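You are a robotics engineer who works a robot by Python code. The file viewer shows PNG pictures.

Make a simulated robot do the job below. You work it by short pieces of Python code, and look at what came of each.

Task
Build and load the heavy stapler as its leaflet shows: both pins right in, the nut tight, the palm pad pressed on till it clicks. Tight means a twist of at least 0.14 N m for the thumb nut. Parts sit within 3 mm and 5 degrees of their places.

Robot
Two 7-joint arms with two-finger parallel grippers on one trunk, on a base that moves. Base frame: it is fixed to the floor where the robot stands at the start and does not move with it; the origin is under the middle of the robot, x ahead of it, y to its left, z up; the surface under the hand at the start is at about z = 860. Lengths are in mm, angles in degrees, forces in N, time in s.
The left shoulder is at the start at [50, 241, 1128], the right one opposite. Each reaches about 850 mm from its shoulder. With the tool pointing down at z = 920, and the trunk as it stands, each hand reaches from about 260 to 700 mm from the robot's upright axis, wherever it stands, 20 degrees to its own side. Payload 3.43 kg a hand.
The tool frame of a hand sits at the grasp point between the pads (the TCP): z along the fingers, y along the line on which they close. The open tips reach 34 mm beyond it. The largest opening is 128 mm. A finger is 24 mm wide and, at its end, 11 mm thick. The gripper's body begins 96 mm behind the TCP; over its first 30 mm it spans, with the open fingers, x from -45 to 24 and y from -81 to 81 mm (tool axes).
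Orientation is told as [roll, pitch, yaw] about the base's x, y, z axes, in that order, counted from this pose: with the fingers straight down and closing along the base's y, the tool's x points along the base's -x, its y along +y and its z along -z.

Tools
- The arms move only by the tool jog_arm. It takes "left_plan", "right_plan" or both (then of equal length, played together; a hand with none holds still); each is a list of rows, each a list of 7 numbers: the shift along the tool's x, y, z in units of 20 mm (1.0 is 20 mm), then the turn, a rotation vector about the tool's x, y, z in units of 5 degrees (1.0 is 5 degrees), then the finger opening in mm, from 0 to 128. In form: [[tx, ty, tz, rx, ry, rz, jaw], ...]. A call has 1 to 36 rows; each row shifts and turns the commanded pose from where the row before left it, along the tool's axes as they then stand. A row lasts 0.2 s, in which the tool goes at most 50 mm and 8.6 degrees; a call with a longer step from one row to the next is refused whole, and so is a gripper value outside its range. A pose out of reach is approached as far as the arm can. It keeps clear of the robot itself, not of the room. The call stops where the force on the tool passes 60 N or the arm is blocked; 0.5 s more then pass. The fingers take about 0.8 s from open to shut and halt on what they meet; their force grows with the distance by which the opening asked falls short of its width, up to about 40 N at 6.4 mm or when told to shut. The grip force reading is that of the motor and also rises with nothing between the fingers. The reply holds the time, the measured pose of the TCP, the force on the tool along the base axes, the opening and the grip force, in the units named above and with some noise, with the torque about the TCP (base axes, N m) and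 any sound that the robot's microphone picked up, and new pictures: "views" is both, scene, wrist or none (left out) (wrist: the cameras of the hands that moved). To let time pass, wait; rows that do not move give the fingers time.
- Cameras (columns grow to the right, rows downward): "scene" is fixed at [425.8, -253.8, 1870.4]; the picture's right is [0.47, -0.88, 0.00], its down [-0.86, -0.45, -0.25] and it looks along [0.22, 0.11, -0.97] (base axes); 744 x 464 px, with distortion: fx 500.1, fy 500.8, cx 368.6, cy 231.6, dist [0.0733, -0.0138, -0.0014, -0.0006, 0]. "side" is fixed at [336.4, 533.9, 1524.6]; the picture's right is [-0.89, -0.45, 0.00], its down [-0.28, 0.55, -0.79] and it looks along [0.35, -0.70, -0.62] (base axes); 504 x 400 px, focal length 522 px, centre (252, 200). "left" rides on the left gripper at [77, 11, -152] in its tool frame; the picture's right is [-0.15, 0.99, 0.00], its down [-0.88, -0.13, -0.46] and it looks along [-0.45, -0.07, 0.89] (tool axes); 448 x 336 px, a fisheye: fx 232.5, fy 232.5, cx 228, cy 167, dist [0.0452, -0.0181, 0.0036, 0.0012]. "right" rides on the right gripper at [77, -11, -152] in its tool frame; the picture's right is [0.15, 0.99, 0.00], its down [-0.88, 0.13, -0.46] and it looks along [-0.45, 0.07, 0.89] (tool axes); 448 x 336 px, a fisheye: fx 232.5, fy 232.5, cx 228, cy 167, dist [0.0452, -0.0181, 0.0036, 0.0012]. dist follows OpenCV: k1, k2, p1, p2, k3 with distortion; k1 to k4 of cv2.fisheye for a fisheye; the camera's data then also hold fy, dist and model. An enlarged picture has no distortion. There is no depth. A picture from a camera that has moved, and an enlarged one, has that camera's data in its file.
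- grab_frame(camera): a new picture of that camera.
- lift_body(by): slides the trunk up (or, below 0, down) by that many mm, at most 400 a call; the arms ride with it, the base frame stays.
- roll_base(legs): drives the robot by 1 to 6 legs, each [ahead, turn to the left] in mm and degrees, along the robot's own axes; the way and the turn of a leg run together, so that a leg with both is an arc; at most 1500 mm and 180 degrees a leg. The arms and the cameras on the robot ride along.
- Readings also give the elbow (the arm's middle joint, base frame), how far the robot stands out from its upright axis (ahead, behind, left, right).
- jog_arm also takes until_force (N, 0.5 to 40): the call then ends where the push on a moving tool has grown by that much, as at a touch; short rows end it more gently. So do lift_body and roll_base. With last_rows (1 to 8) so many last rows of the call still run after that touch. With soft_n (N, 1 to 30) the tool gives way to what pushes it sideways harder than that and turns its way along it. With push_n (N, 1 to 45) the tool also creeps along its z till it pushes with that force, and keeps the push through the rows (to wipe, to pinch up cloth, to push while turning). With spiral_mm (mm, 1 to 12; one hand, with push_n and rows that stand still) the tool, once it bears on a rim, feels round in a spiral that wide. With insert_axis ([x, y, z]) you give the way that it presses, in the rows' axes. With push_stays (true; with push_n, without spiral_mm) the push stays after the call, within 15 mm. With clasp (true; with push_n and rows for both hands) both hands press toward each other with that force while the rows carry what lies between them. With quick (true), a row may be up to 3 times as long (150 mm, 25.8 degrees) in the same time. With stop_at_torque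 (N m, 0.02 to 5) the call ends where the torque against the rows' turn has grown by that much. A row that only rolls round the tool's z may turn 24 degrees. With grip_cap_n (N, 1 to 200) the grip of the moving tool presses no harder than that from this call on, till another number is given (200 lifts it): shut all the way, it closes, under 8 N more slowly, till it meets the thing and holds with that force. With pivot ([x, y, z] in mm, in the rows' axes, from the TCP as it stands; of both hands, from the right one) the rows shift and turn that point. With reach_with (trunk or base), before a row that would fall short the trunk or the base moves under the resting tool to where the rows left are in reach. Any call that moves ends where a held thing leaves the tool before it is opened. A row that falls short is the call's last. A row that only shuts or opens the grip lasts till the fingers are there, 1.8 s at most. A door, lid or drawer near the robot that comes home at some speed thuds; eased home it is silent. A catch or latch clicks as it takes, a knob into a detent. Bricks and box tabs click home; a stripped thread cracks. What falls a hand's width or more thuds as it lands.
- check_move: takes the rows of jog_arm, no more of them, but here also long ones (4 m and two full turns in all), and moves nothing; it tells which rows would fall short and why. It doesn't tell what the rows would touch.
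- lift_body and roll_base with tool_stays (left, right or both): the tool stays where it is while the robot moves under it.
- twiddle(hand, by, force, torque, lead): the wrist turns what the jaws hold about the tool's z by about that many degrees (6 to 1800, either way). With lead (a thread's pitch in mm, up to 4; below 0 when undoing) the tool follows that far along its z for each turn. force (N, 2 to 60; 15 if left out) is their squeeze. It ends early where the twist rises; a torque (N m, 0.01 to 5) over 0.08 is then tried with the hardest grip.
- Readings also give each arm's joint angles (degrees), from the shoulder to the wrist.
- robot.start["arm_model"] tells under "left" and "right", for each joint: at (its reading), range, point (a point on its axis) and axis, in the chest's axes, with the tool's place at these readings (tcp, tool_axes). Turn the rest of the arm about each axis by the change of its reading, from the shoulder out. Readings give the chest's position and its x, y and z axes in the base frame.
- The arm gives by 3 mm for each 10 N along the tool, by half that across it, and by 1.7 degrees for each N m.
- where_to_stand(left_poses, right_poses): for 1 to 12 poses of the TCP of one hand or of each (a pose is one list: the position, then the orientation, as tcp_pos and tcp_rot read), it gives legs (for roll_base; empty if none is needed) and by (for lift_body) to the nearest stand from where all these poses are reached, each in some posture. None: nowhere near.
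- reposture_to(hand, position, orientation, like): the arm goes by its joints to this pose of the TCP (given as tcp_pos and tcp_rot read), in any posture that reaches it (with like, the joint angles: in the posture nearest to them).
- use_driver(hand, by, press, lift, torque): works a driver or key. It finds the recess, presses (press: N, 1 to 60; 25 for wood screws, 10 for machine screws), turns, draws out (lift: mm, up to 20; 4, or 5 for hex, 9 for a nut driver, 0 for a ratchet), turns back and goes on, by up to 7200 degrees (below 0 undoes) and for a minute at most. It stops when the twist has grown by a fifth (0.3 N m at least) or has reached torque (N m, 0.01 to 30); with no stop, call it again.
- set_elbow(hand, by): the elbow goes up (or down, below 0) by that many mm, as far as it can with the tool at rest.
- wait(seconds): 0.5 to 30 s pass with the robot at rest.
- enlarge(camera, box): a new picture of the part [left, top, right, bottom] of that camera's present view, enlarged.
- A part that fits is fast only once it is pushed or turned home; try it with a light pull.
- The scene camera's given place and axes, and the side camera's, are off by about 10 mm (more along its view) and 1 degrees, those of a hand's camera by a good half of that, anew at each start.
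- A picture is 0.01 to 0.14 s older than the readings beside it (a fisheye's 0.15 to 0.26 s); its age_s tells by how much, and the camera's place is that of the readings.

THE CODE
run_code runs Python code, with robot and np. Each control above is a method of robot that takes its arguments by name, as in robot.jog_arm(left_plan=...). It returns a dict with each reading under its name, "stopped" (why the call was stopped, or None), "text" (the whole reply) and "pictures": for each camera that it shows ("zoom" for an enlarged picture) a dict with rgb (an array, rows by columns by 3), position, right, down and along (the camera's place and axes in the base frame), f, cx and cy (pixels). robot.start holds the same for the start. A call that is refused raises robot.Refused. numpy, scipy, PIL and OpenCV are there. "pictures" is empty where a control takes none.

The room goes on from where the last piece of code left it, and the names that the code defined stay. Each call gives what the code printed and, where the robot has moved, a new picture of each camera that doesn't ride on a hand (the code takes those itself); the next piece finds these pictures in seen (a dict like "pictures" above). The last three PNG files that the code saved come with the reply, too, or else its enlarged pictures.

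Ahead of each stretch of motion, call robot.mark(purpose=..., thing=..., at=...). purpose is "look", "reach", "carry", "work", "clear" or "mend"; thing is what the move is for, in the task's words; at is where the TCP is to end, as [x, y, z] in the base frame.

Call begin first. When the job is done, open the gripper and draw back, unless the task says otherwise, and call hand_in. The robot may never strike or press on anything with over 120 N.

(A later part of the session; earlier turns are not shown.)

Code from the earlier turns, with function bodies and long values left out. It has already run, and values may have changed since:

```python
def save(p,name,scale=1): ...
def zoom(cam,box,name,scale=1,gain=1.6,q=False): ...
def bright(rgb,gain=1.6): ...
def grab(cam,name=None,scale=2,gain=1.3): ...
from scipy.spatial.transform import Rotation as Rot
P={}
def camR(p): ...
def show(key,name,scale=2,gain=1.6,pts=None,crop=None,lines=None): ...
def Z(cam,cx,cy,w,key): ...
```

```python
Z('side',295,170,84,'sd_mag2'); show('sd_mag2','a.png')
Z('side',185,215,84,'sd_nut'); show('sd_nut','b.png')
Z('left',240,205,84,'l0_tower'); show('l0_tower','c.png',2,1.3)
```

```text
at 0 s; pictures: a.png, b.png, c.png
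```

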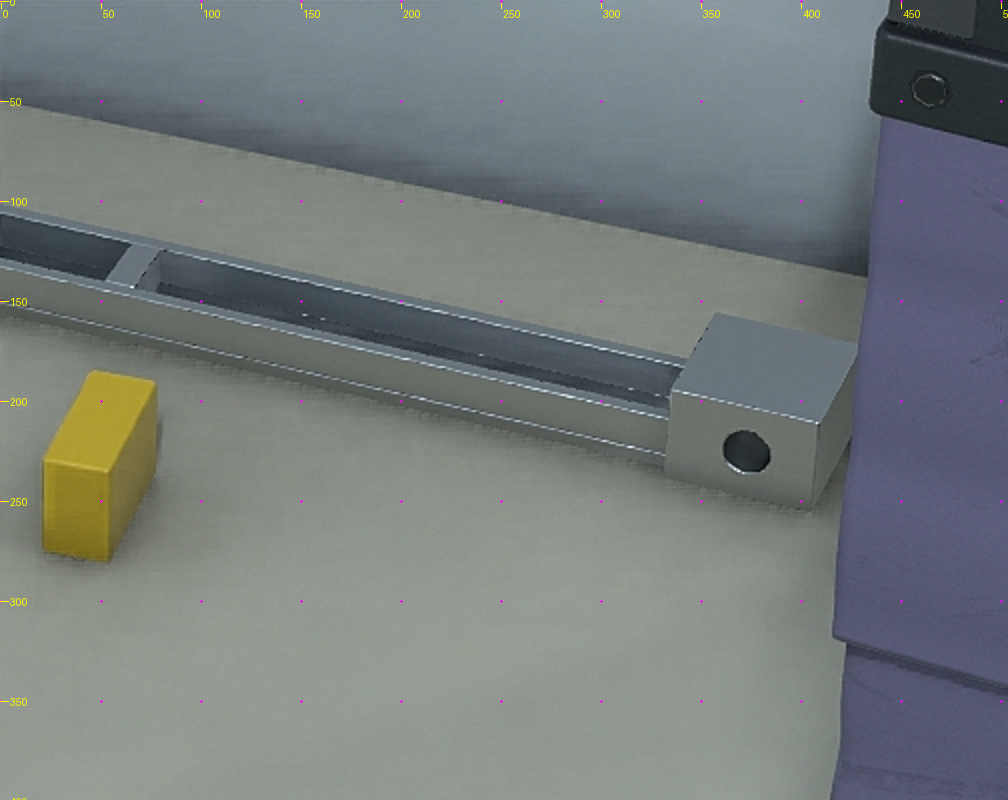

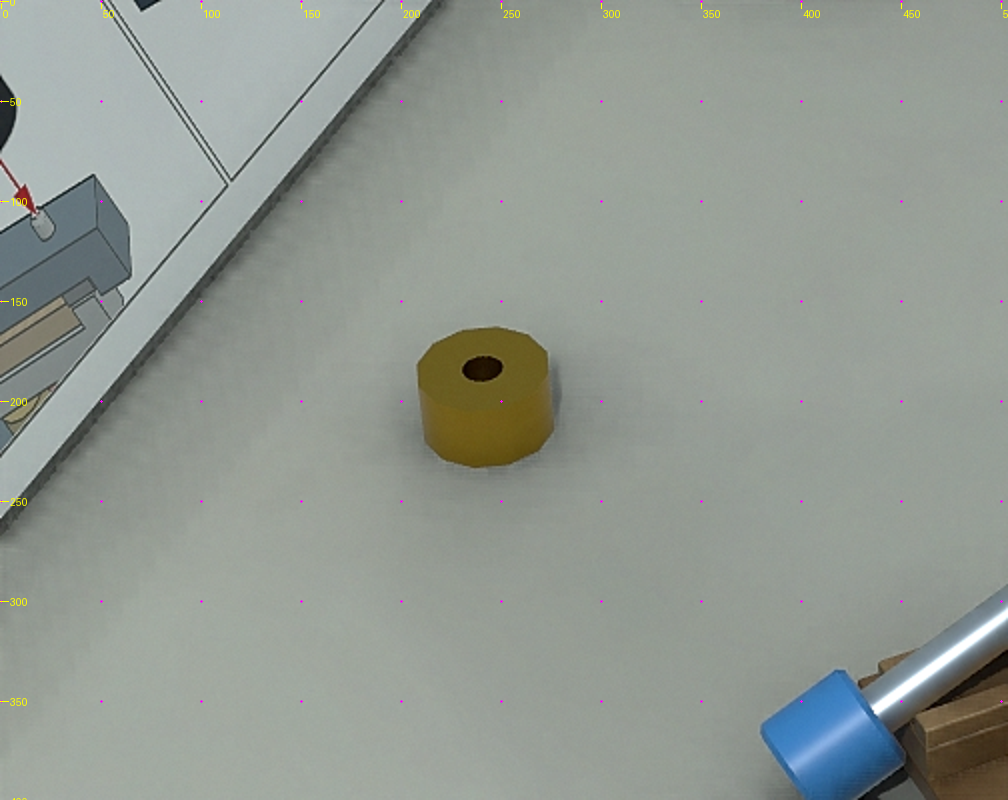

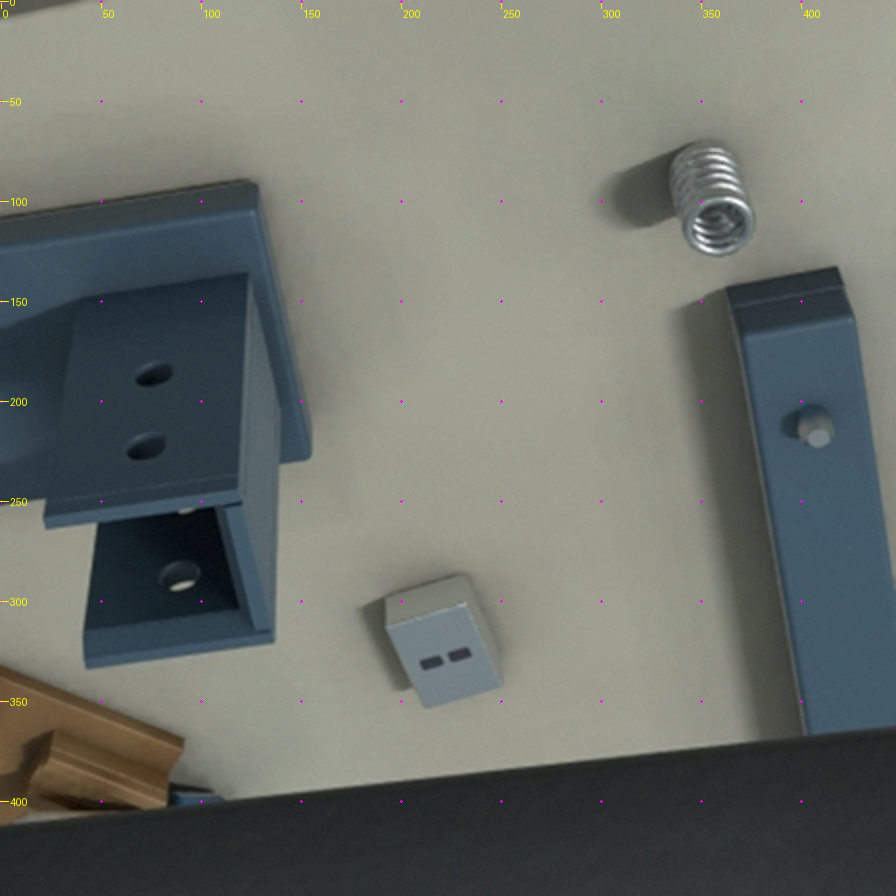

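```python
from scipy.optimize import least_squares
np.set_printoptions(precision=2,suppress=True,linewidth=160)
R0=np.diag([-1.,1,-1])
def rpy2R(r): return Rot.from_euler('xyz',r,degrees=True).as_matrix()@R0
def R2rpy(R): return Rot.from_matrix(R@R0).as_euler('xyz',degrees=True)
OBS=[]
def ob(key,sc,**kw):
    for n,(u,v) in kw.items(): OBS.append((key,n,u/sc-.5,v/sc-.5))
ob('sc_tray',2,T1=(425,424),T2=(658,880),T3=(1070,676),D1=(759,627),D2=(806,716),D3=(877,681),D4=(830,591),p1t=(602,519),p2t=(835,404))
ob('sd_tray',2,T1=(385,645),T2=(927,447),T3=(682,142),D1=(678,235),D2=(778,200),D3=(737,149),D4=(636,185),p1t=(559,344),p2t=(429,171),T1_b=(386,665),T2_b=(927,465))
ob('r0_tray',2,T1=(752,461),T2=(417,164),T3=(124,428),D2=(316,386),D1=(386,441),D4=(333,487),D3=(263,430),p1t=(556,491),p2t=(385,630),S4=(826,781),S3=(787,818))
ob('l0_tower',2,T1=(184,746),lstud=(818,437),spr=(718,226),A4=(467,603),A3=(388,625),A2=(425,709),A1=(503,686),M1=(459,654),M2=(431,662),HU=(146,446),HL=(154,374),TB=(248,274))
ob('sc_left',2,lstud=(431,383),spr=(358,728),A1=(1096,218),A2=(1213,244),A3=(1165,401),A4=(1049,373),M1=(1107,302),M2=(1149,313))
ob('sd_spring',2,lstud=(232,376),spr=(727,465))
ob('r0_tower',2,lstud=(741,744),spr=(768,489),HU=(269,507),HL=(225,460),TB=(267,417))
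ob('sd_anvil',2,A1=(675,564),A2=(710,470),A3=(882,500),A4=(847,596),M1=(771,546),M2=(784,512),S2=(56,269),S1=(91,315),S3=(382,116),S4=(418,160),S1_b=(100,381),S4_b=(424,227))
ob('sc_front',2,R1=(1217,542),R2=(1312,596),R3=(1153,901),R4=(1056,846),RH=(1185,720),L1=(448,121),L2=(556,168),L3=(405,501),L4=(298,450),F1=(689,552),K1=(551,290),K2=(723,368),K3=(669,495),K4=(495,415))
ob('sd_front',2,R1=(538,99),R2=(576,48),R3=(875,139),R4=(840,192),RH=(705,119),L1=(227,524),L4=(593,627),L3=(627,549),F1=(634,368),K3=(581,381),K4=(526,492),stud=(396,545),post=(335,678),R1_b=(533,143),R4_b=(835,237))
ob('r0_red',2,R3=(455,176),R4=(516,182),R1=(529,357),R2=(474,347),RH=(494,270),G4=(502,507),G3=(425,503),G2=(442,571),GH=(526,529),Y4=(724,773),Y1=(728,798),Y2=(657,798))
ob('r0_front',3,L3=(787,518),L4=(932,534),L1=(931,938),L2=(795,922),F1=(461,567),K3=(514,622),K4=(739,647),K1=(741,801),K2=(523,779),stud=(981,782),post=(1201,797))
ob('sd_tower',2,HU=(665,281),HL=(653,409),TB=(591,679))
ob('sc_mag2',2,G1=(589,636),G2=(741,696),G3=(684,851),G4=(531,789),GH=(547,722),G4_b=(512,801),G3_b=(661,865))
ob('sd_mag2',2,G1=(671,390),G2=(716,313),G4=(819,422),GH=(746,451),G1_b=(666,479),G4_b=(812,510))
ob('sc_mag1',2,Y1=(432,709),Y2=(598,761),Y3=(578,826),Y4=(413,774),N1=(1043,216),N2=(1160,261),N3=(1138,320),N4=(1021,273))
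ob('sd_mag1',2,Y1=(752,519),Y2=(801,430),Y3=(865,441),Y4=(819,531),N1=(281,190),N2=(328,137),N3=(383,149),N4=(338,204),N1_b=(284,277),Y1_b=(751,610),Y4_b=(817,622))
ob('sc_nut',2,S1=(216,288),S2=(276,249),S3=(476,525),S4=(417,565),nut=(1182,425),S4_b=(424,598),S3_b=(482,559))
ob('sd_nut',2,nut=(482,368))
ob('sc_lever',2,V1=(733,60),V2=(866,111),V3=(802,242),V4=(667,189),V2_b=(888,180),V3_b=(825,303))
ob('sd_lever',2,V1=(53,377),V2=(172,233),V3=(346,291),V4=(232,439),V1_b=(89,503),V4_b=(265,564))
CAMS=['scene','side','left','right']
CAL={c:np.zeros(6) for c in CAMS}   # shift (cam axes, mm), turn (cam axes, deg)
def campose(p,cal=None):
    c=(cal or CAL)[p['cam']]; R=camR(p); U,_,Vt=np.linalg.svd(R); R=U@Vt
    return np.array(p['position'])+R@c[:3], R@Rot.from_rotvec(np.radians(c[3:])).as_matrix()
def proj(key,X,cal=None):
    p=P[key]; o,R=campose(p,cal); q=(np.asarray(X,float)-o)@R
    return np.stack([p['f']*q[...,0]/q[...,2]+p['cx'],p['f']*q[...,1]/q[...,2]+p['cy']],-1)
def ray(key,u,v,sc=None):
    if sc: u=u/sc-.5; v=v/sc-.5
    p=P[key]; o,R=campose(p); d=R@np.array([(u-p['cx'])/p['f'],(v-p['cy'])/p['f'],1]); return o,d/np.linalg.norm(d)
def onz(key,u,v,z,sc=2):
    o,d=ray(key,u,v,sc); return o+d*(z-o[2])/d[2]
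def tri(rs):
    A=np.zeros((3,3));b=np.zeros(3)
    for o,d in rs: M=np.eye(3)-np.outer(d,d); A+=M; b+=M@o
    return np.linalg.solve(A,b)
names=sorted({n for _,n,_,_ in OBS if not n.endswith('_b')})
X={n:tri([ray(k,u,v) for k,m,u,v in OBS if m==n]) for n in names}
def res(x):
    cal={c:x[6*i:6*i+6] for i,c in enumerate(CAMS)}; zt=x[24]; pts=dict(zip(names,x[25:].reshape(-1,3)))
    r=[]; cp={k:campose(P[k],cal) for k in {o[0] for o in OBS}}
    for k,n,u,v in OBS:
        Y=np.r_[pts[n[:-2]][:2],zt] if n.endswith('_b') else pts[n]
        o,R=cp[k]; q=(Y-o)@R; p=P[k]
        r+=[(p['f']*q[0]/q[2]+p['cx']-u)/.7,(p['f']*q[1]/q[2]+p['cy']-v)/.7]
    for c in CAMS:
        s=1 if c in('scene','side') else .55
        r+=list(cal[c][:3]/(7*s))+list(cal[c][3:]/(.7*s))
    r.append((zt-860)/5)
    return np.array(r)
x0=np.r_[np.zeros(24),860,np.concatenate([X[n] for n in names])]
s=least_squares(res,x0,loss='soft_l1')
CAL={c:s.x[6*i:6*i+6] for i,c in enumerate(CAMS)}; ZT=s.x[24]; X=dict(zip(names,s.x[25:].reshape(-1,3)))
print(CAL,ZT); rr=res(s.x)[:2*len(OBS)].reshape(-1,2)*.7; print('rms',np.sqrt((rr**2).mean()))
for o,e in zip(OBS,rr):
    if np.hypot(*e)>1.3: print(o[:2],e)
for n in names: print(n,X[n])
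Z('right',152,143,76,'r0_fa'); show('r0_fa','a.png',2,1.8)
Z('right',308,163,76,'r0_fb'); show('r0_fb','b.png',2,1.8)
Z('side',345,185,84,'sd_fing'); show('sd_fing','c.png',2,1.8)
```

```text
{'scene': array([ 3.79, -3.32,  7.91,  0.35,  0.17,  0.93]), 'side': array([-0.61,  0.21,  1.14, -0.17,  0.03,  0.3 ]), 'left': array([ 0.09,  0.02, -2.99,  0.42,  0.24, -0.04]), 'right': array([ 0.3 , -0.34, -1.12, -0.48, -0.1 , -0.15])} 857.4843587943786
rms 0.3495478067992067
('r0_red', 'R4') [-0.61  2.27]
A1 [645.11  49.83 868.87]
A2 [650.17  29.29 868.52]
A3 [621.36  22.9  868.82]
A4 [616.87  43.41 868.83]
D1 [ 648.79 -109.06  889.  ]
D2 [ 638.67 -123.04  889.13]
D3 [ 649.42 -131.04  889.1 ]
D4 [ 659.91 -116.92  888.81]
F1 [ 521.41 -266.3   876.65]
G1 [ 643.41 -352.38  876.73]
G2 [ 645.44 -379.08  876.69]
G3 [ 617.87 -380.92  876.62]
G4 [ 616.   -354.36  876.81]
GH [ 628.93 -353.11  867.31]
HL [510.1  -14.99 909.58]
HU [510.11 -14.88 935.54]
K1 [ 549.18 -227.51  877.75]
K2 [ 550.39 -258.24  878.17]
K3 [ 528.15 -259.38  876.52]
K4 [ 526.98 -228.34  876.7 ]
L1 [ 566.78 -199.83  876.7 ]
L2 [ 567.44 -219.47  876.78]
L3 [ 507.97 -221.61  877.13]
L4 [ 507.33 -202.27  876.29]
M1 [632.45  40.24 869.76]
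M2 [634.06  32.82 869.65]
N1 [ 863.97 -339.89  877.3 ]
N2 [ 865.58 -361.31  876.84]
N3 [ 853.86 -362.09  876.91]
N4 [ 852.25 -340.68  877.19]
R1 [ 562.65 -342.92  867.09]
R2 [ 561.71 -360.5   867.04]
R3 [ 506.23 -357.74  867.  ]
R4 [ 506.93 -340.01  867.09]
RH [ 534.52 -350.29  866.98]
S1 [758.68  49.41 873.64]
S2 [769.86  43.32 874.05]
S3 [739.6  -12.86 874.12]
S4 [728.56  -6.96 873.55]
T1 [661.2  -36.01 861.72]
T2 [ 607.02 -110.05  861.52]
T3 [ 671.41 -156.94  862.14]
TB [509.31   5.16 873.83]
V1 [805.34 162.86 882.88]
V2 [807.11 136.35 883.2 ]
V3 [779.87 134.16 883.04]
V4 [777.71 160.66 882.92]
Y1 [ 735.21 -281.99  877.61]
Y2 [ 739.47 -310.86  877.63]
Y3 [ 727.46 -312.47  877.88]
Y4 [ 723.1  -283.85  877.6 ]
lstud [564.35 130.7  887.38]
nut [ 814.32 -114.53  869.46]
p1t [653.12 -77.25 891.2 ]
p2t [ 688.75 -103.16  891.39]
post [ 535.68 -161.44  887.13]
spr [507.02 112.4  882.43]
stud [ 536.95 -191.44  890.17]
at 0 s; pictures: a.png, b.png, c.png
```

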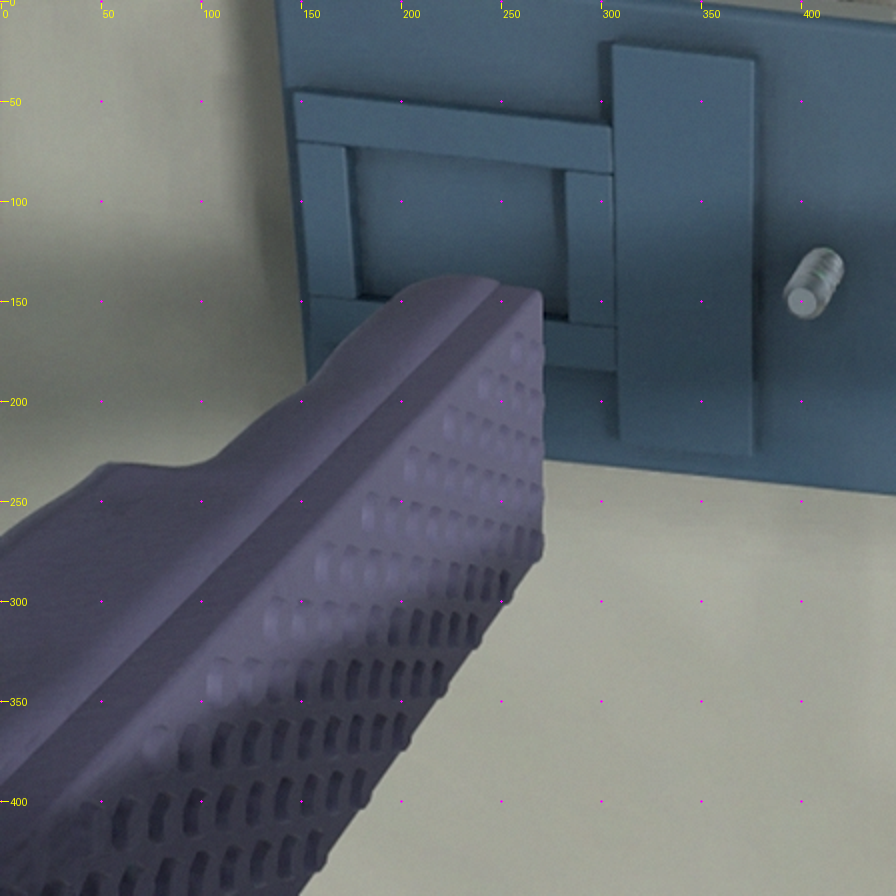

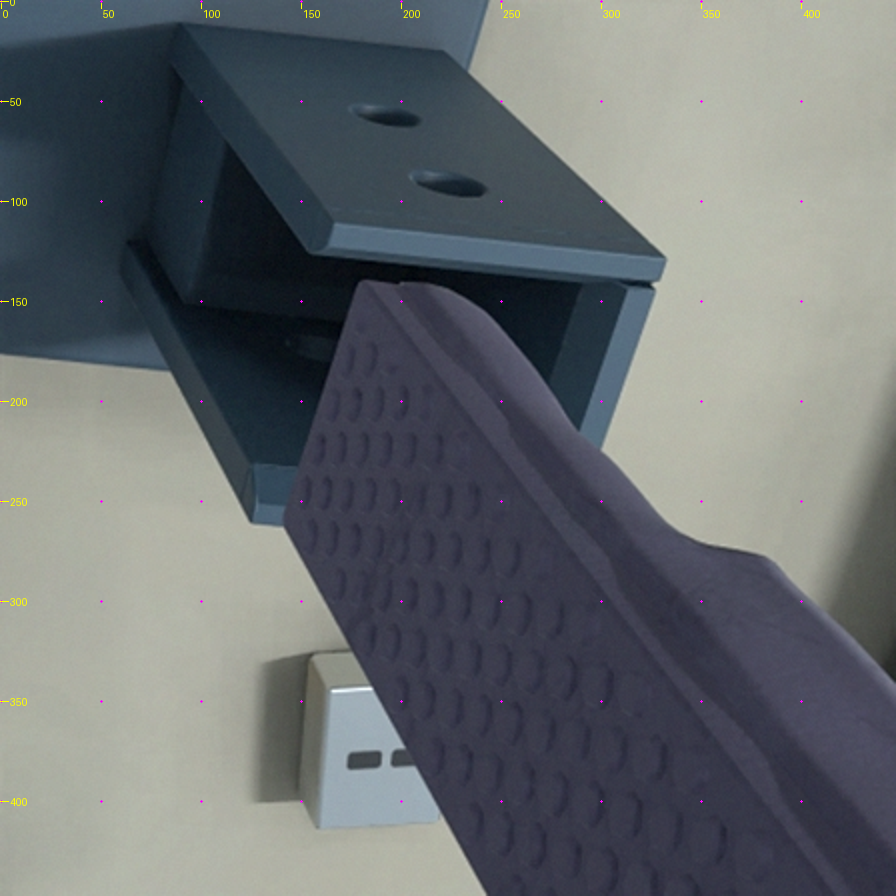

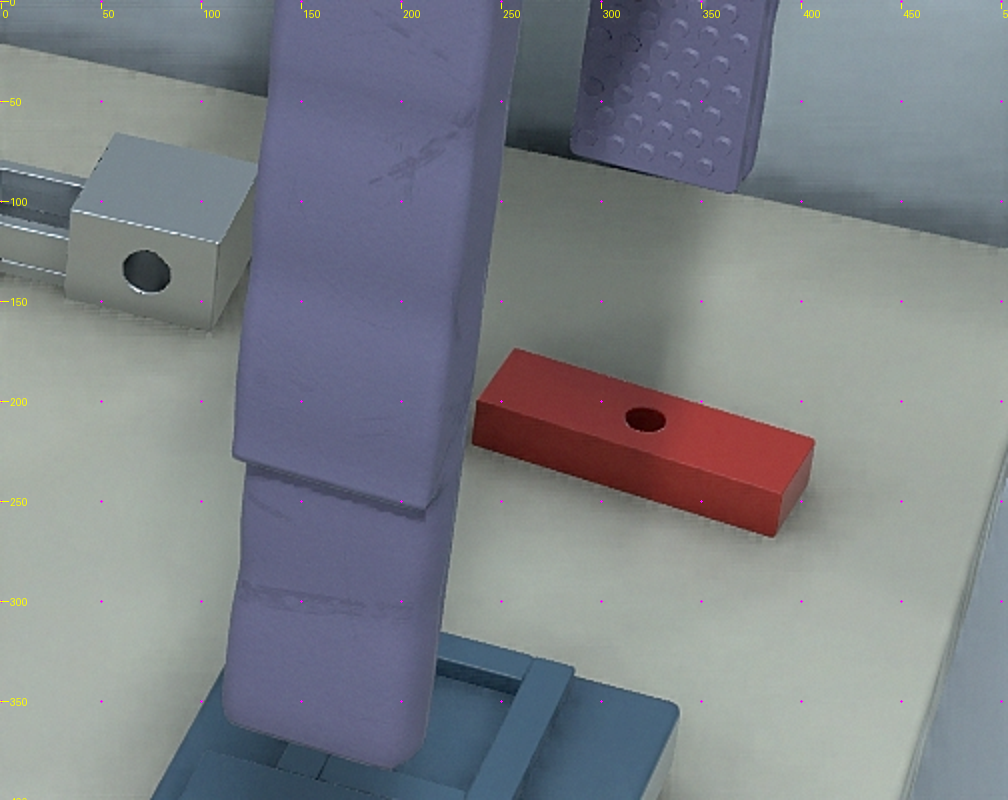

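```python
Z('left',200,110,220,'l0_floor'); show('l0_floor','a.png',2,1.6)
Z('scene',300,340,380,'sc_floor'); show('sc_floor','b.png',2,2)
Z('right',200,70,140,'r0_floor'); show('r0_floor','c.png',2,1.8)
st=robot.start
Rr=rpy2R(st['right_tcp_rot']); tr=np.array([501.4,-126.4,1063.8])
for k,u,v,y in [('r0_fa',542,291,-64),('r0_fa',543,556,-64),('r0_fb',360,282,64),('r0_fb',284,524,64),('sd_fing',570,153,-64),('sd_fing',737,194,-64)]:
    o,d=ray(k,u,v,2); o=(o-tr)@Rr; d=d@Rr; print(k,o+d*(34-o[2])/d[2], o+d*(y-o[1])/d[1])
poses=[[814,-114,895,0,0,-40],[535,-161,915,0,0,0],[535,-350,900,0,0,-90],[740,-360,900,0,0,0],[835,-250,900,0,0,0],[440,-18,940,0,0,2],[745,18,900,0,0,-118]]
print(robot.where_to_stand(right_poses=poses))
```

```text
r0_fa [ 10.73 -62.95  34.  ] [  9.36 -64.    37.8 ]
r0_fa [-12.81 -62.76  34.  ] [-15.01 -64.    38.53]
r0_fb [10.93 65.74 34.  ] [12.44 64.   29.79]
r0_fb [-12.33  66.06  34.  ] [-9.93 64.   29.03]
sd_fing [-12.64 -59.92  34.  ] [-13.65 -64.    36.8 ]
sd_fing [ 11.18 -60.49  34.  ] [ 10.43 -64.    36.41]
{'stopped': None, 'text': 'legs: [[0.0, -26.6], [167.7, 0.0], [0.0, 56.6]]\nby: 0.0', 'legs': [[0.0, -26.6], [167.7, 0.0], [0.0, 56.6]], 'by': 0.0, 'pictures': {}}
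at 0 s; pictures: scene, side, a.png, b.png, c.png
```

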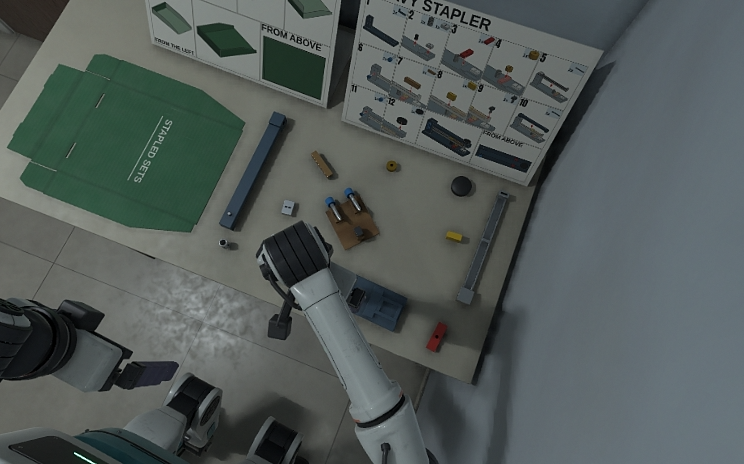

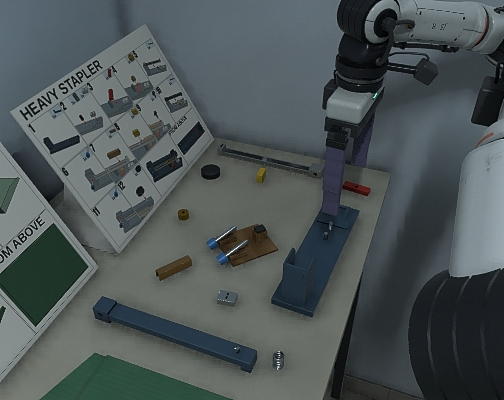

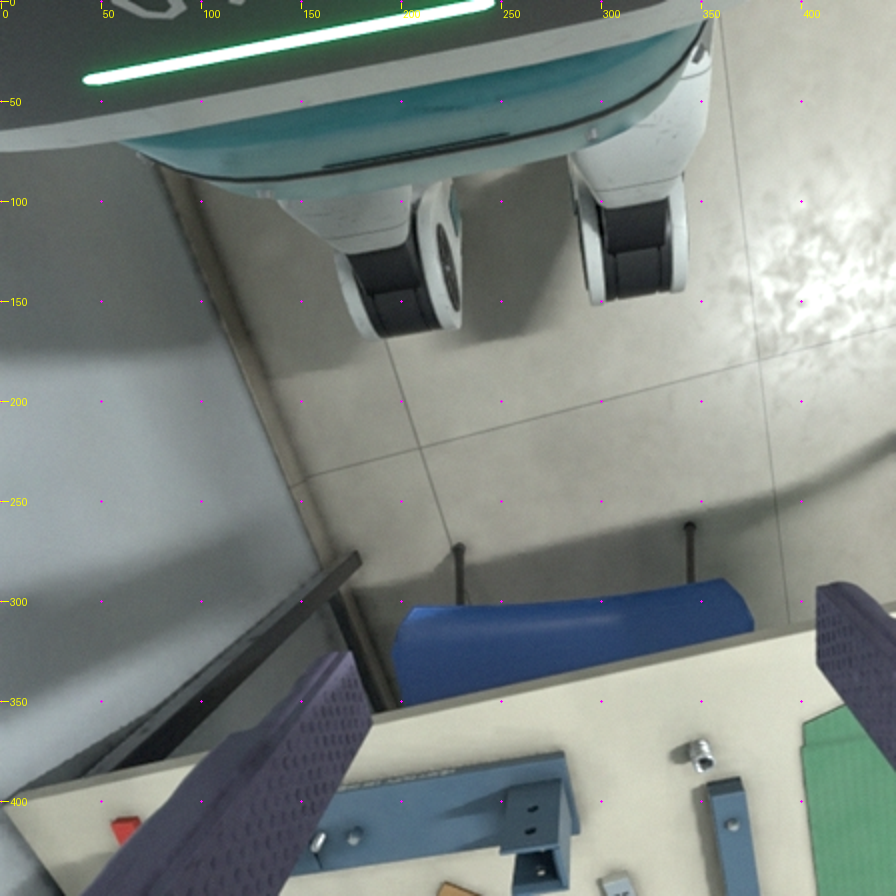

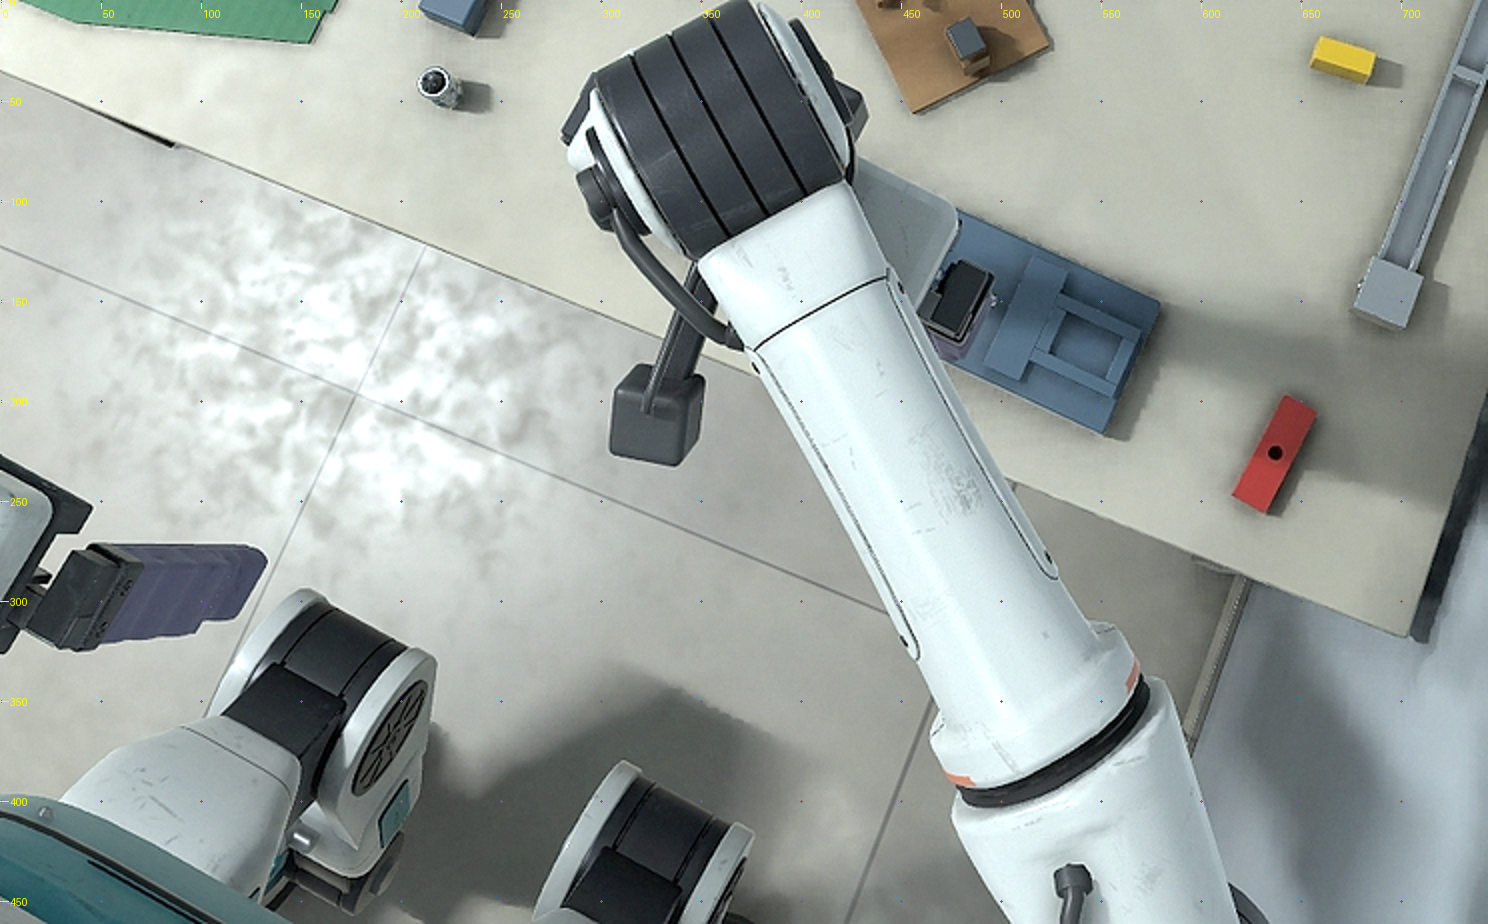

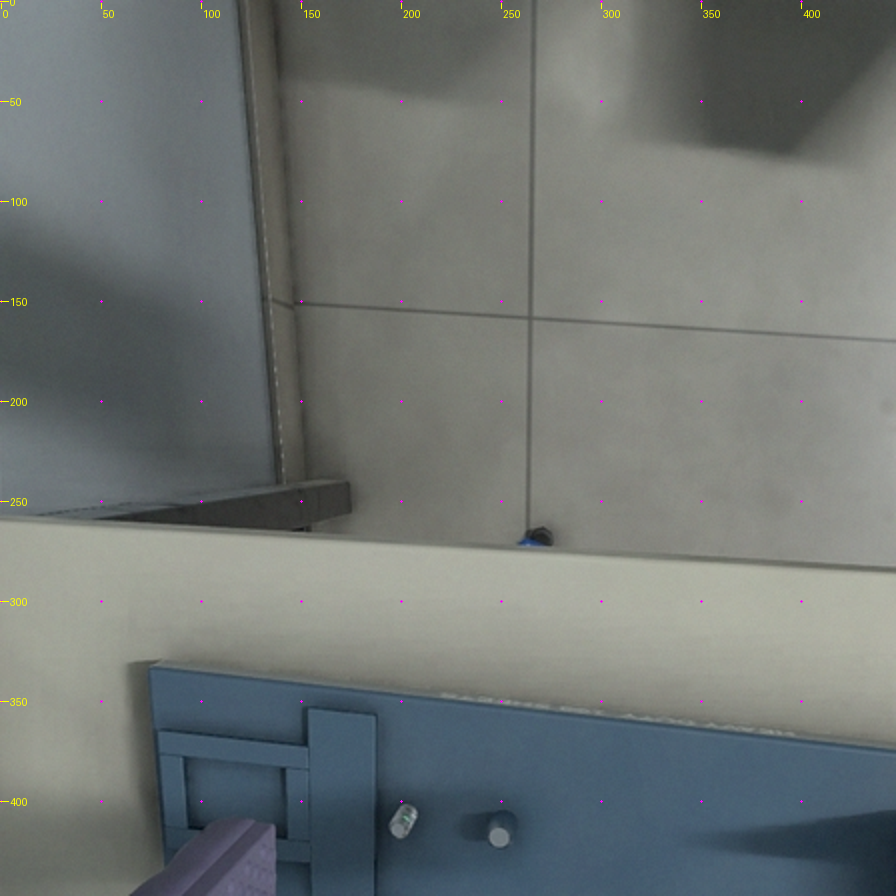

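```python
print('wall/floor',onz('r0_floor',275,10,0),onz('r0_floor',305,470,0),onz('l0_floor',195,190,0),onz('l0_floor',335,555,0),onz('sc_floor',1228,580,0),onz('sc_floor',1186,720,0))
print('table corner',onz('sc_floor',1411,638,ZT),onz('sc_floor',1480,390,ZT),onz('sc_floor',10,77,ZT),onz('sc_mag1',1480,125,ZT))
print('chair legs',onz('l0_floor',460,548,0),onz('l0_floor',690,527,0))
print('chair seat',tri([ray('l0_floor',412,606,2),ray('r0_floor',528,538,2)]))
print('knee',tri([ray('l0_floor',640,296,2),ray('sc_floor',368,627,2)]),tri([ray('l0_floor',412,333,2),ray('sc_floor',688,802,2)]))
print('board',onz('sc_mag1',1360,183,ZT+3),onz('sc_lever',1355,24,ZT+3))
Z('left',152,165,76,'l0_fa'); show('l0_fa','a.png',2,1.8)
Z('left',308,147,76,'l0_fb'); show('l0_fb','b.png',2,1.8)
Z('scene',150,375,124,'sc_lf'); show('sc_lf','c.png',2,1.8)
```

```text
wall/floor [ 156.69 -476.44   -0.  ] [ 497.4  -446.67    0.  ] [ -75.79 -495.61    0.  ] [ 501.62 -450.47    0.  ] [ 501.52 -441.63    0.  ] [ 375.31 -459.64    0.  ]
table corner [ 485.18 -446.82  857.48] [ 610.11 -429.31  857.48] [411.6  321.58 857.48] [ 923.41 -404.34  857.48]
chair legs [ 521.97 -213.95    0.  ] [543.94 216.92   0.  ]
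chair seat [ 485.55 -194.72  458.11]
knee [178.17 135.45 378.5 ] [ 180.68 -130.8   400.27]
board [ 902.22 -389.03  860.48] [872.07  73.44 860.48]
at 0 s; pictures: a.png, b.png, c.png
```

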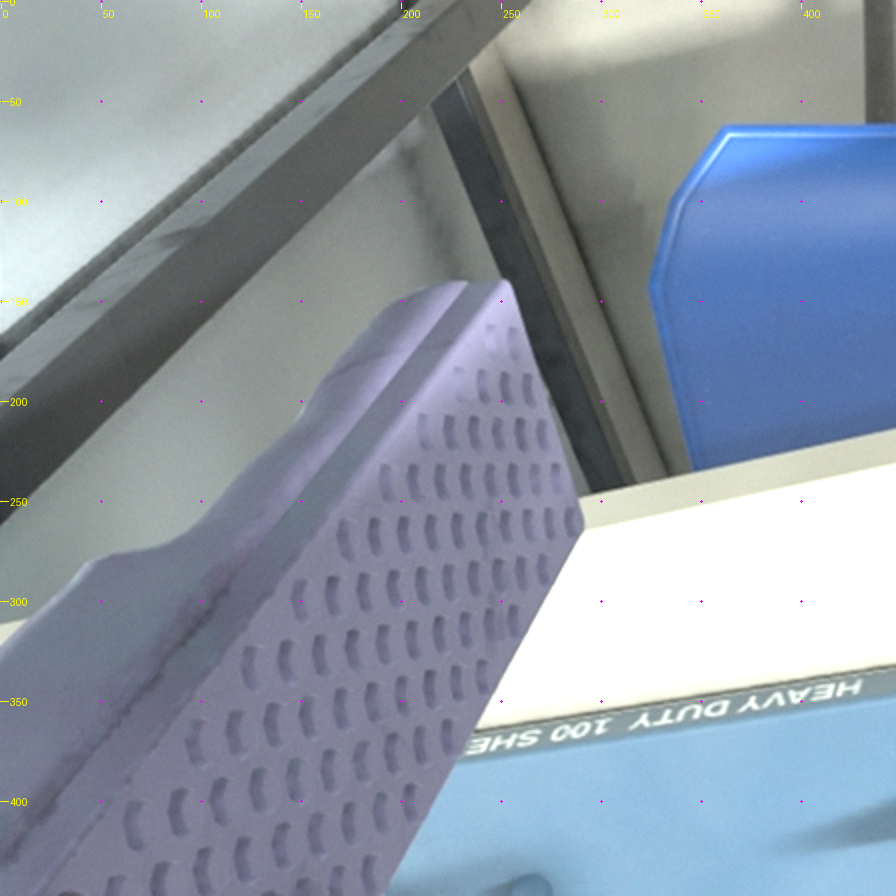

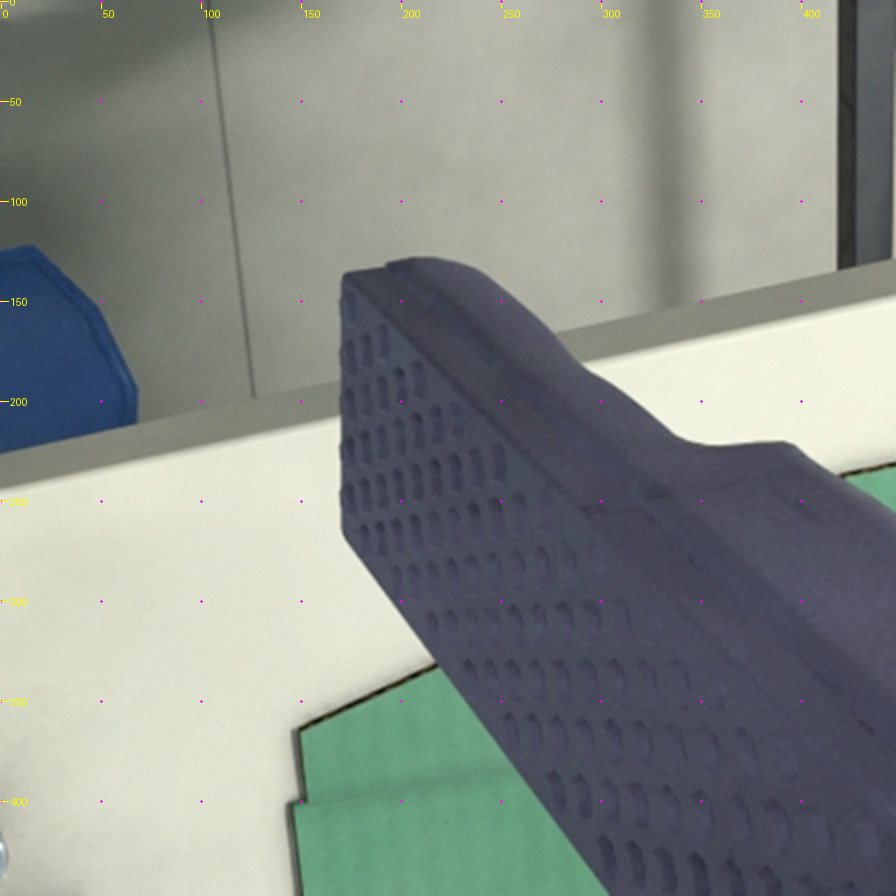

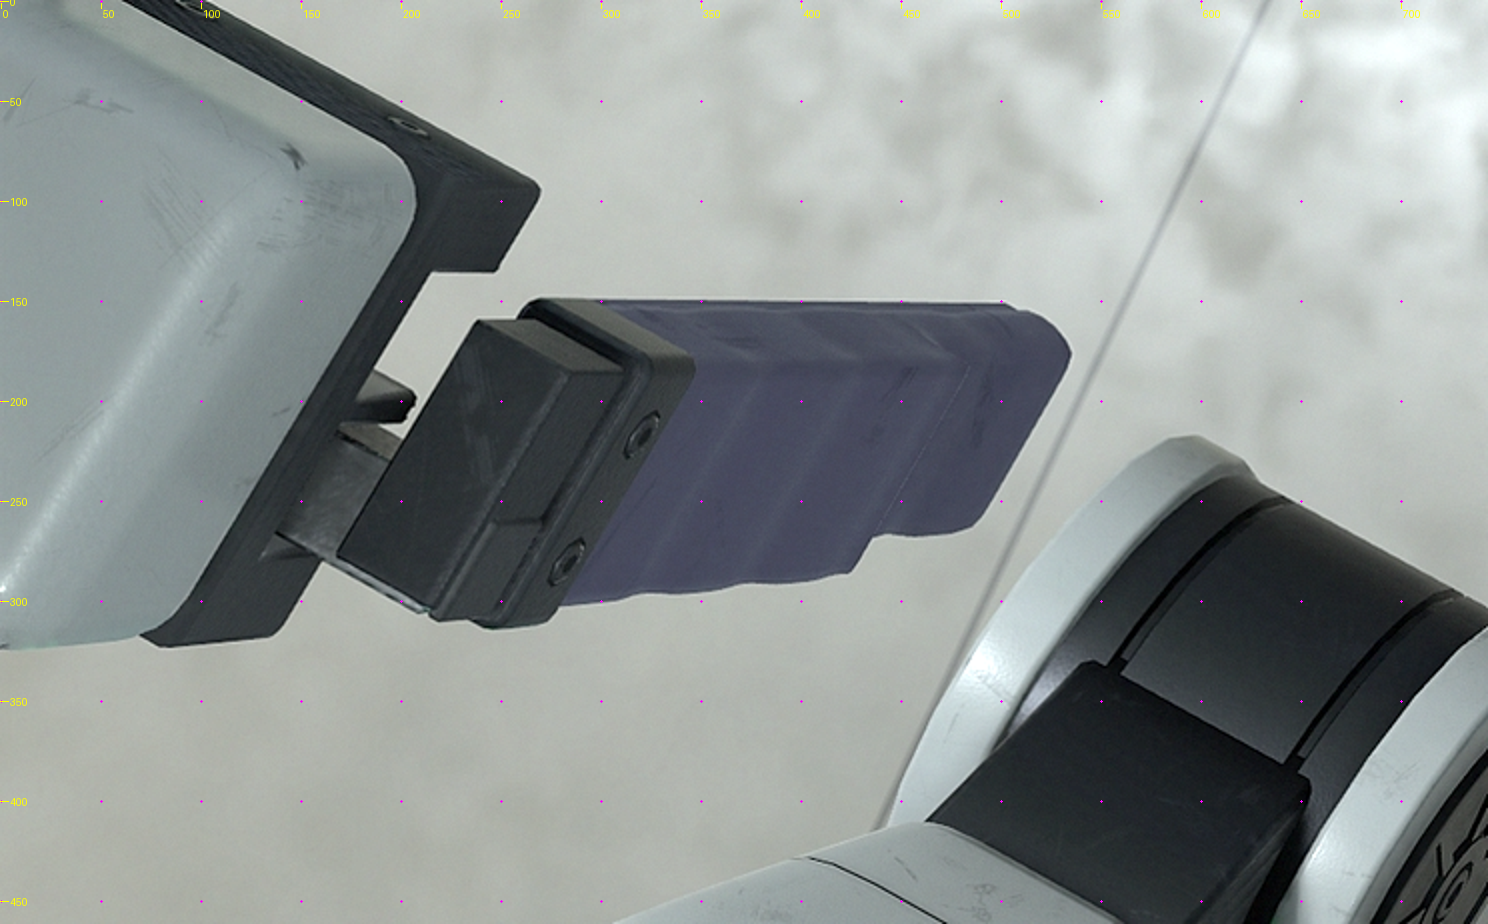

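```python
MT={};MR={}
for h,sg in (('right',1),('left',-1)):
    al=np.array([-0.4509,0.0662*sg,0.8901]); al/=np.linalg.norm(al)
    rt=np.array([al[1],-al[0],0]); rt/=np.linalg.norm(rt); MR[h]=np.array([rt,np.cross(al,rt),al]).T; MT[h]=-170.55*al
def toolpose(p):
    R=camR(p); U,_,Vt=np.linalg.svd(R); R=U@Vt; Rt=R@MR[p['cam']].T
    return np.array(p['position'])-Rt@MT[p['cam']],Rt
for k in ('r0_fa','l0_fa'):
    t,R=toolpose(P[k]); print(k,t,R2rpy(R))
ob('l0_floor',2,FL1=(422,447),FL2=(762,359)); ob('r0_floor',2,FL1=(531,318)); ob('sc_floor',2,FL2=(357,396))
# finger obs: key, tool-pose key, sx, y, u, v
FO=[('r0_fa','r0_fa',1,-64,542,291),('r0_fa','r0_fa',-1,-64,542,556),('r0_fb','r0_fa',1,64,360,282),('r0_fb','r0_fa',-1,64,284,524),
('sd_fing','r0_fa',-1,-64,570,153),('sd_fing','r0_fa',1,-64,737,194),
('l0_fa','l0_fa',1,-64,509,280),('l0_fa','l0_fa',-1,-64,586,530),('l0_fb','l0_fa',1,64,343,273),('l0_fb','l0_fa',-1,64,343,536)]
ZFIX={'FL1':(0,2),'FL2':(0,2)}
def BA(verbose=True):
    global CAL,ZT,X,names
    cnt={}
    for k,n,_,_ in OBS:
        if not n.endswith('_b'): cnt.setdefault(n,set()).add(tuple(np.round(P[k]['position'],-1)))
    names=sorted(n for n in cnt if len(cnt[n])>1)
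    O=[o for o in OBS if (o[1][:-2] if o[1].endswith('_b') else o[1]) in names]
    X0={n:tri([ray(k,u,v) for k,m,u,v in O if m==n]) for n in names}
    keys=sorted({o[0] for o in O}|{f[0] for f in FO}); ki=np.array([keys.index(o[0]) for o in O]+[keys.index(f[0]) for f in FO])
    ni=np.array([names.index(o[1][:-2] if o[1].endswith('_b') else o[1]) for o in O]); isb=np.array([o[1].endswith('_b') for o in O])
    uv=np.array([o[2:] for o in O]+[(f[4]/2-.5,f[5]/2-.5) for f in FO]); F=np.array([P[k]['f'] for k in keys])[ki]; C=np.array([[P[k]['cx'],P[k]['cy']] for k in keys])[ki]
    tp=[toolpose(P[f[1]]) for f in FO]; sg=np.r_[np.full(len(O),.7),np.full(len(FO),1.5)]
    def res(x):
        cal={c:x[6*i:6*i+6] for i,c in enumerate(CAMS)}; zt,w,dg,zf=x[24:28]; pts=x[28:].reshape(-1,3)
        Y=pts[ni].copy(); Y[isb,2]=zt
        Y=np.vstack([Y,[t+R@np.array([f[2]*w,f[3]+np.sign(f[3])*dg,zf]) for f,(t,R) in zip(FO,tp)]])
        cp=[campose(P[k],cal) for k in keys]; o=np.array([c[0] for c in cp])[ki]; R=np.array([c[1] for c in cp])[ki]
        q=np.einsum('ni,nij->nj',Y-o,R); r=list(((F[:,None]*q[:,:2]/q[:,2:]+C-uv)/sg[:,None]).ravel())
        for c in CAMS:
            s=1 if c in('scene','side') else .55
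            r+=list(cal[c][:3]/(7*s))+list(cal[c][3:]/(.7*s))
        r+=[(zt-860)/5,(w-11.7)/.3,dg/.3,(zf-33.8)/.4]
        for n,(z,sd) in ZFIX.items():
            if n in names: r.append((pts[names.index(n),2]-z)/sd)
        return np.array(r)
    x0=np.r_[np.concatenate([CAL[c] for c in CAMS]),ZT,11.7,0,34,np.concatenate([X0[n] for n in names])]
    s=least_squares(res,x0,loss='soft_l1',f_scale=2)
    CAL={c:s.x[6*i:6*i+6] for i,c in enumerate(CAMS)}; ZT=s.x[24]; X=dict(zip(names,s.x[28:].reshape(-1,3)))
    rr=res(s.x)[:2*len(uv)].reshape(-1,2)*sg[:,None]
    print(CAL,s.x[24:28],'rms',np.sqrt((rr**2).mean()))
    for o,e in zip(O+FO,rr):
        if np.hypot(*e)>1.8: print('  ',o[:3],e)
BA()
for n in ['FL1','FL2','spr','post','stud','HL','HU','nut','RH','G1','G2','N1','N2']: print(n,X[n])
print('pad',tri([ray('sc_mag1',588,168,2),ray('sd_mag1',199,457,2)]))
# wall line (top rear edge of the skirting) from two planes
def plane(key,a,b):
    o,d1=ray(key,*a,2); _,d2=ray(key,*b,2); n=np.cross(d1,d2); n/=np.linalg.norm(n); return n,n@o
Z('right',165,40,76,'r0_sk'); show('r0_sk','a.png',2,2)
Z('left',138,95,76,'l0_sk'); show('l0_sk','b.png',2,2)
Z('side',365,100,150,'sd_hand'); show('sd_hand','c.png',2,2)
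```

```text
r0_fa [ 501.49 -126.5  1063.9 ] [ 0.03 -0.08  0.03]
l0_fa [ 300.75   50.39 1181.25] [-0.2  -0.01  0.08]
{'scene': array([ 3.3 , -0.05, 11.18,  0.42,  0.23,  1.02]), 'side': array([ 1.23, -2.17,  6.24, -0.16,  0.09,  0.37]), 'left': array([-0.8 , -1.  , -0.43,  0.17,  0.04,  0.03]), 'right': array([-0.82, -1.29, -2.05, -0.57, -0.2 , -0.08])} [860.63  11.74   0.43  33.78] rms 0.3780990039651609
   ('r0_red', 'R4', 257.5) [-0.63  2.22]
FL1 [ 341.41 -245.59    0.05]
FL2 [287.04 350.44  -0.08]
spr [506.32 108.97 885.17]
post [ 534.26 -162.98  890.07]
stud [ 535.47 -192.77  893.12]
HL [509.1  -17.45 912.27]
HU [509.06 -17.31 938.03]
nut [ 811.24 -116.92  872.58]
RH [ 532.81 -350.57  870.08]
G1 [ 640.97 -352.84  879.8 ]
G2 [ 642.93 -379.39  879.77]
N1 [ 860.2  -340.92  880.36]
N2 [ 861.72 -362.18  879.95]
pad [ 836.05 -267.16  872.27]
at 0 s; pictures: a.png, b.png, c.png
```

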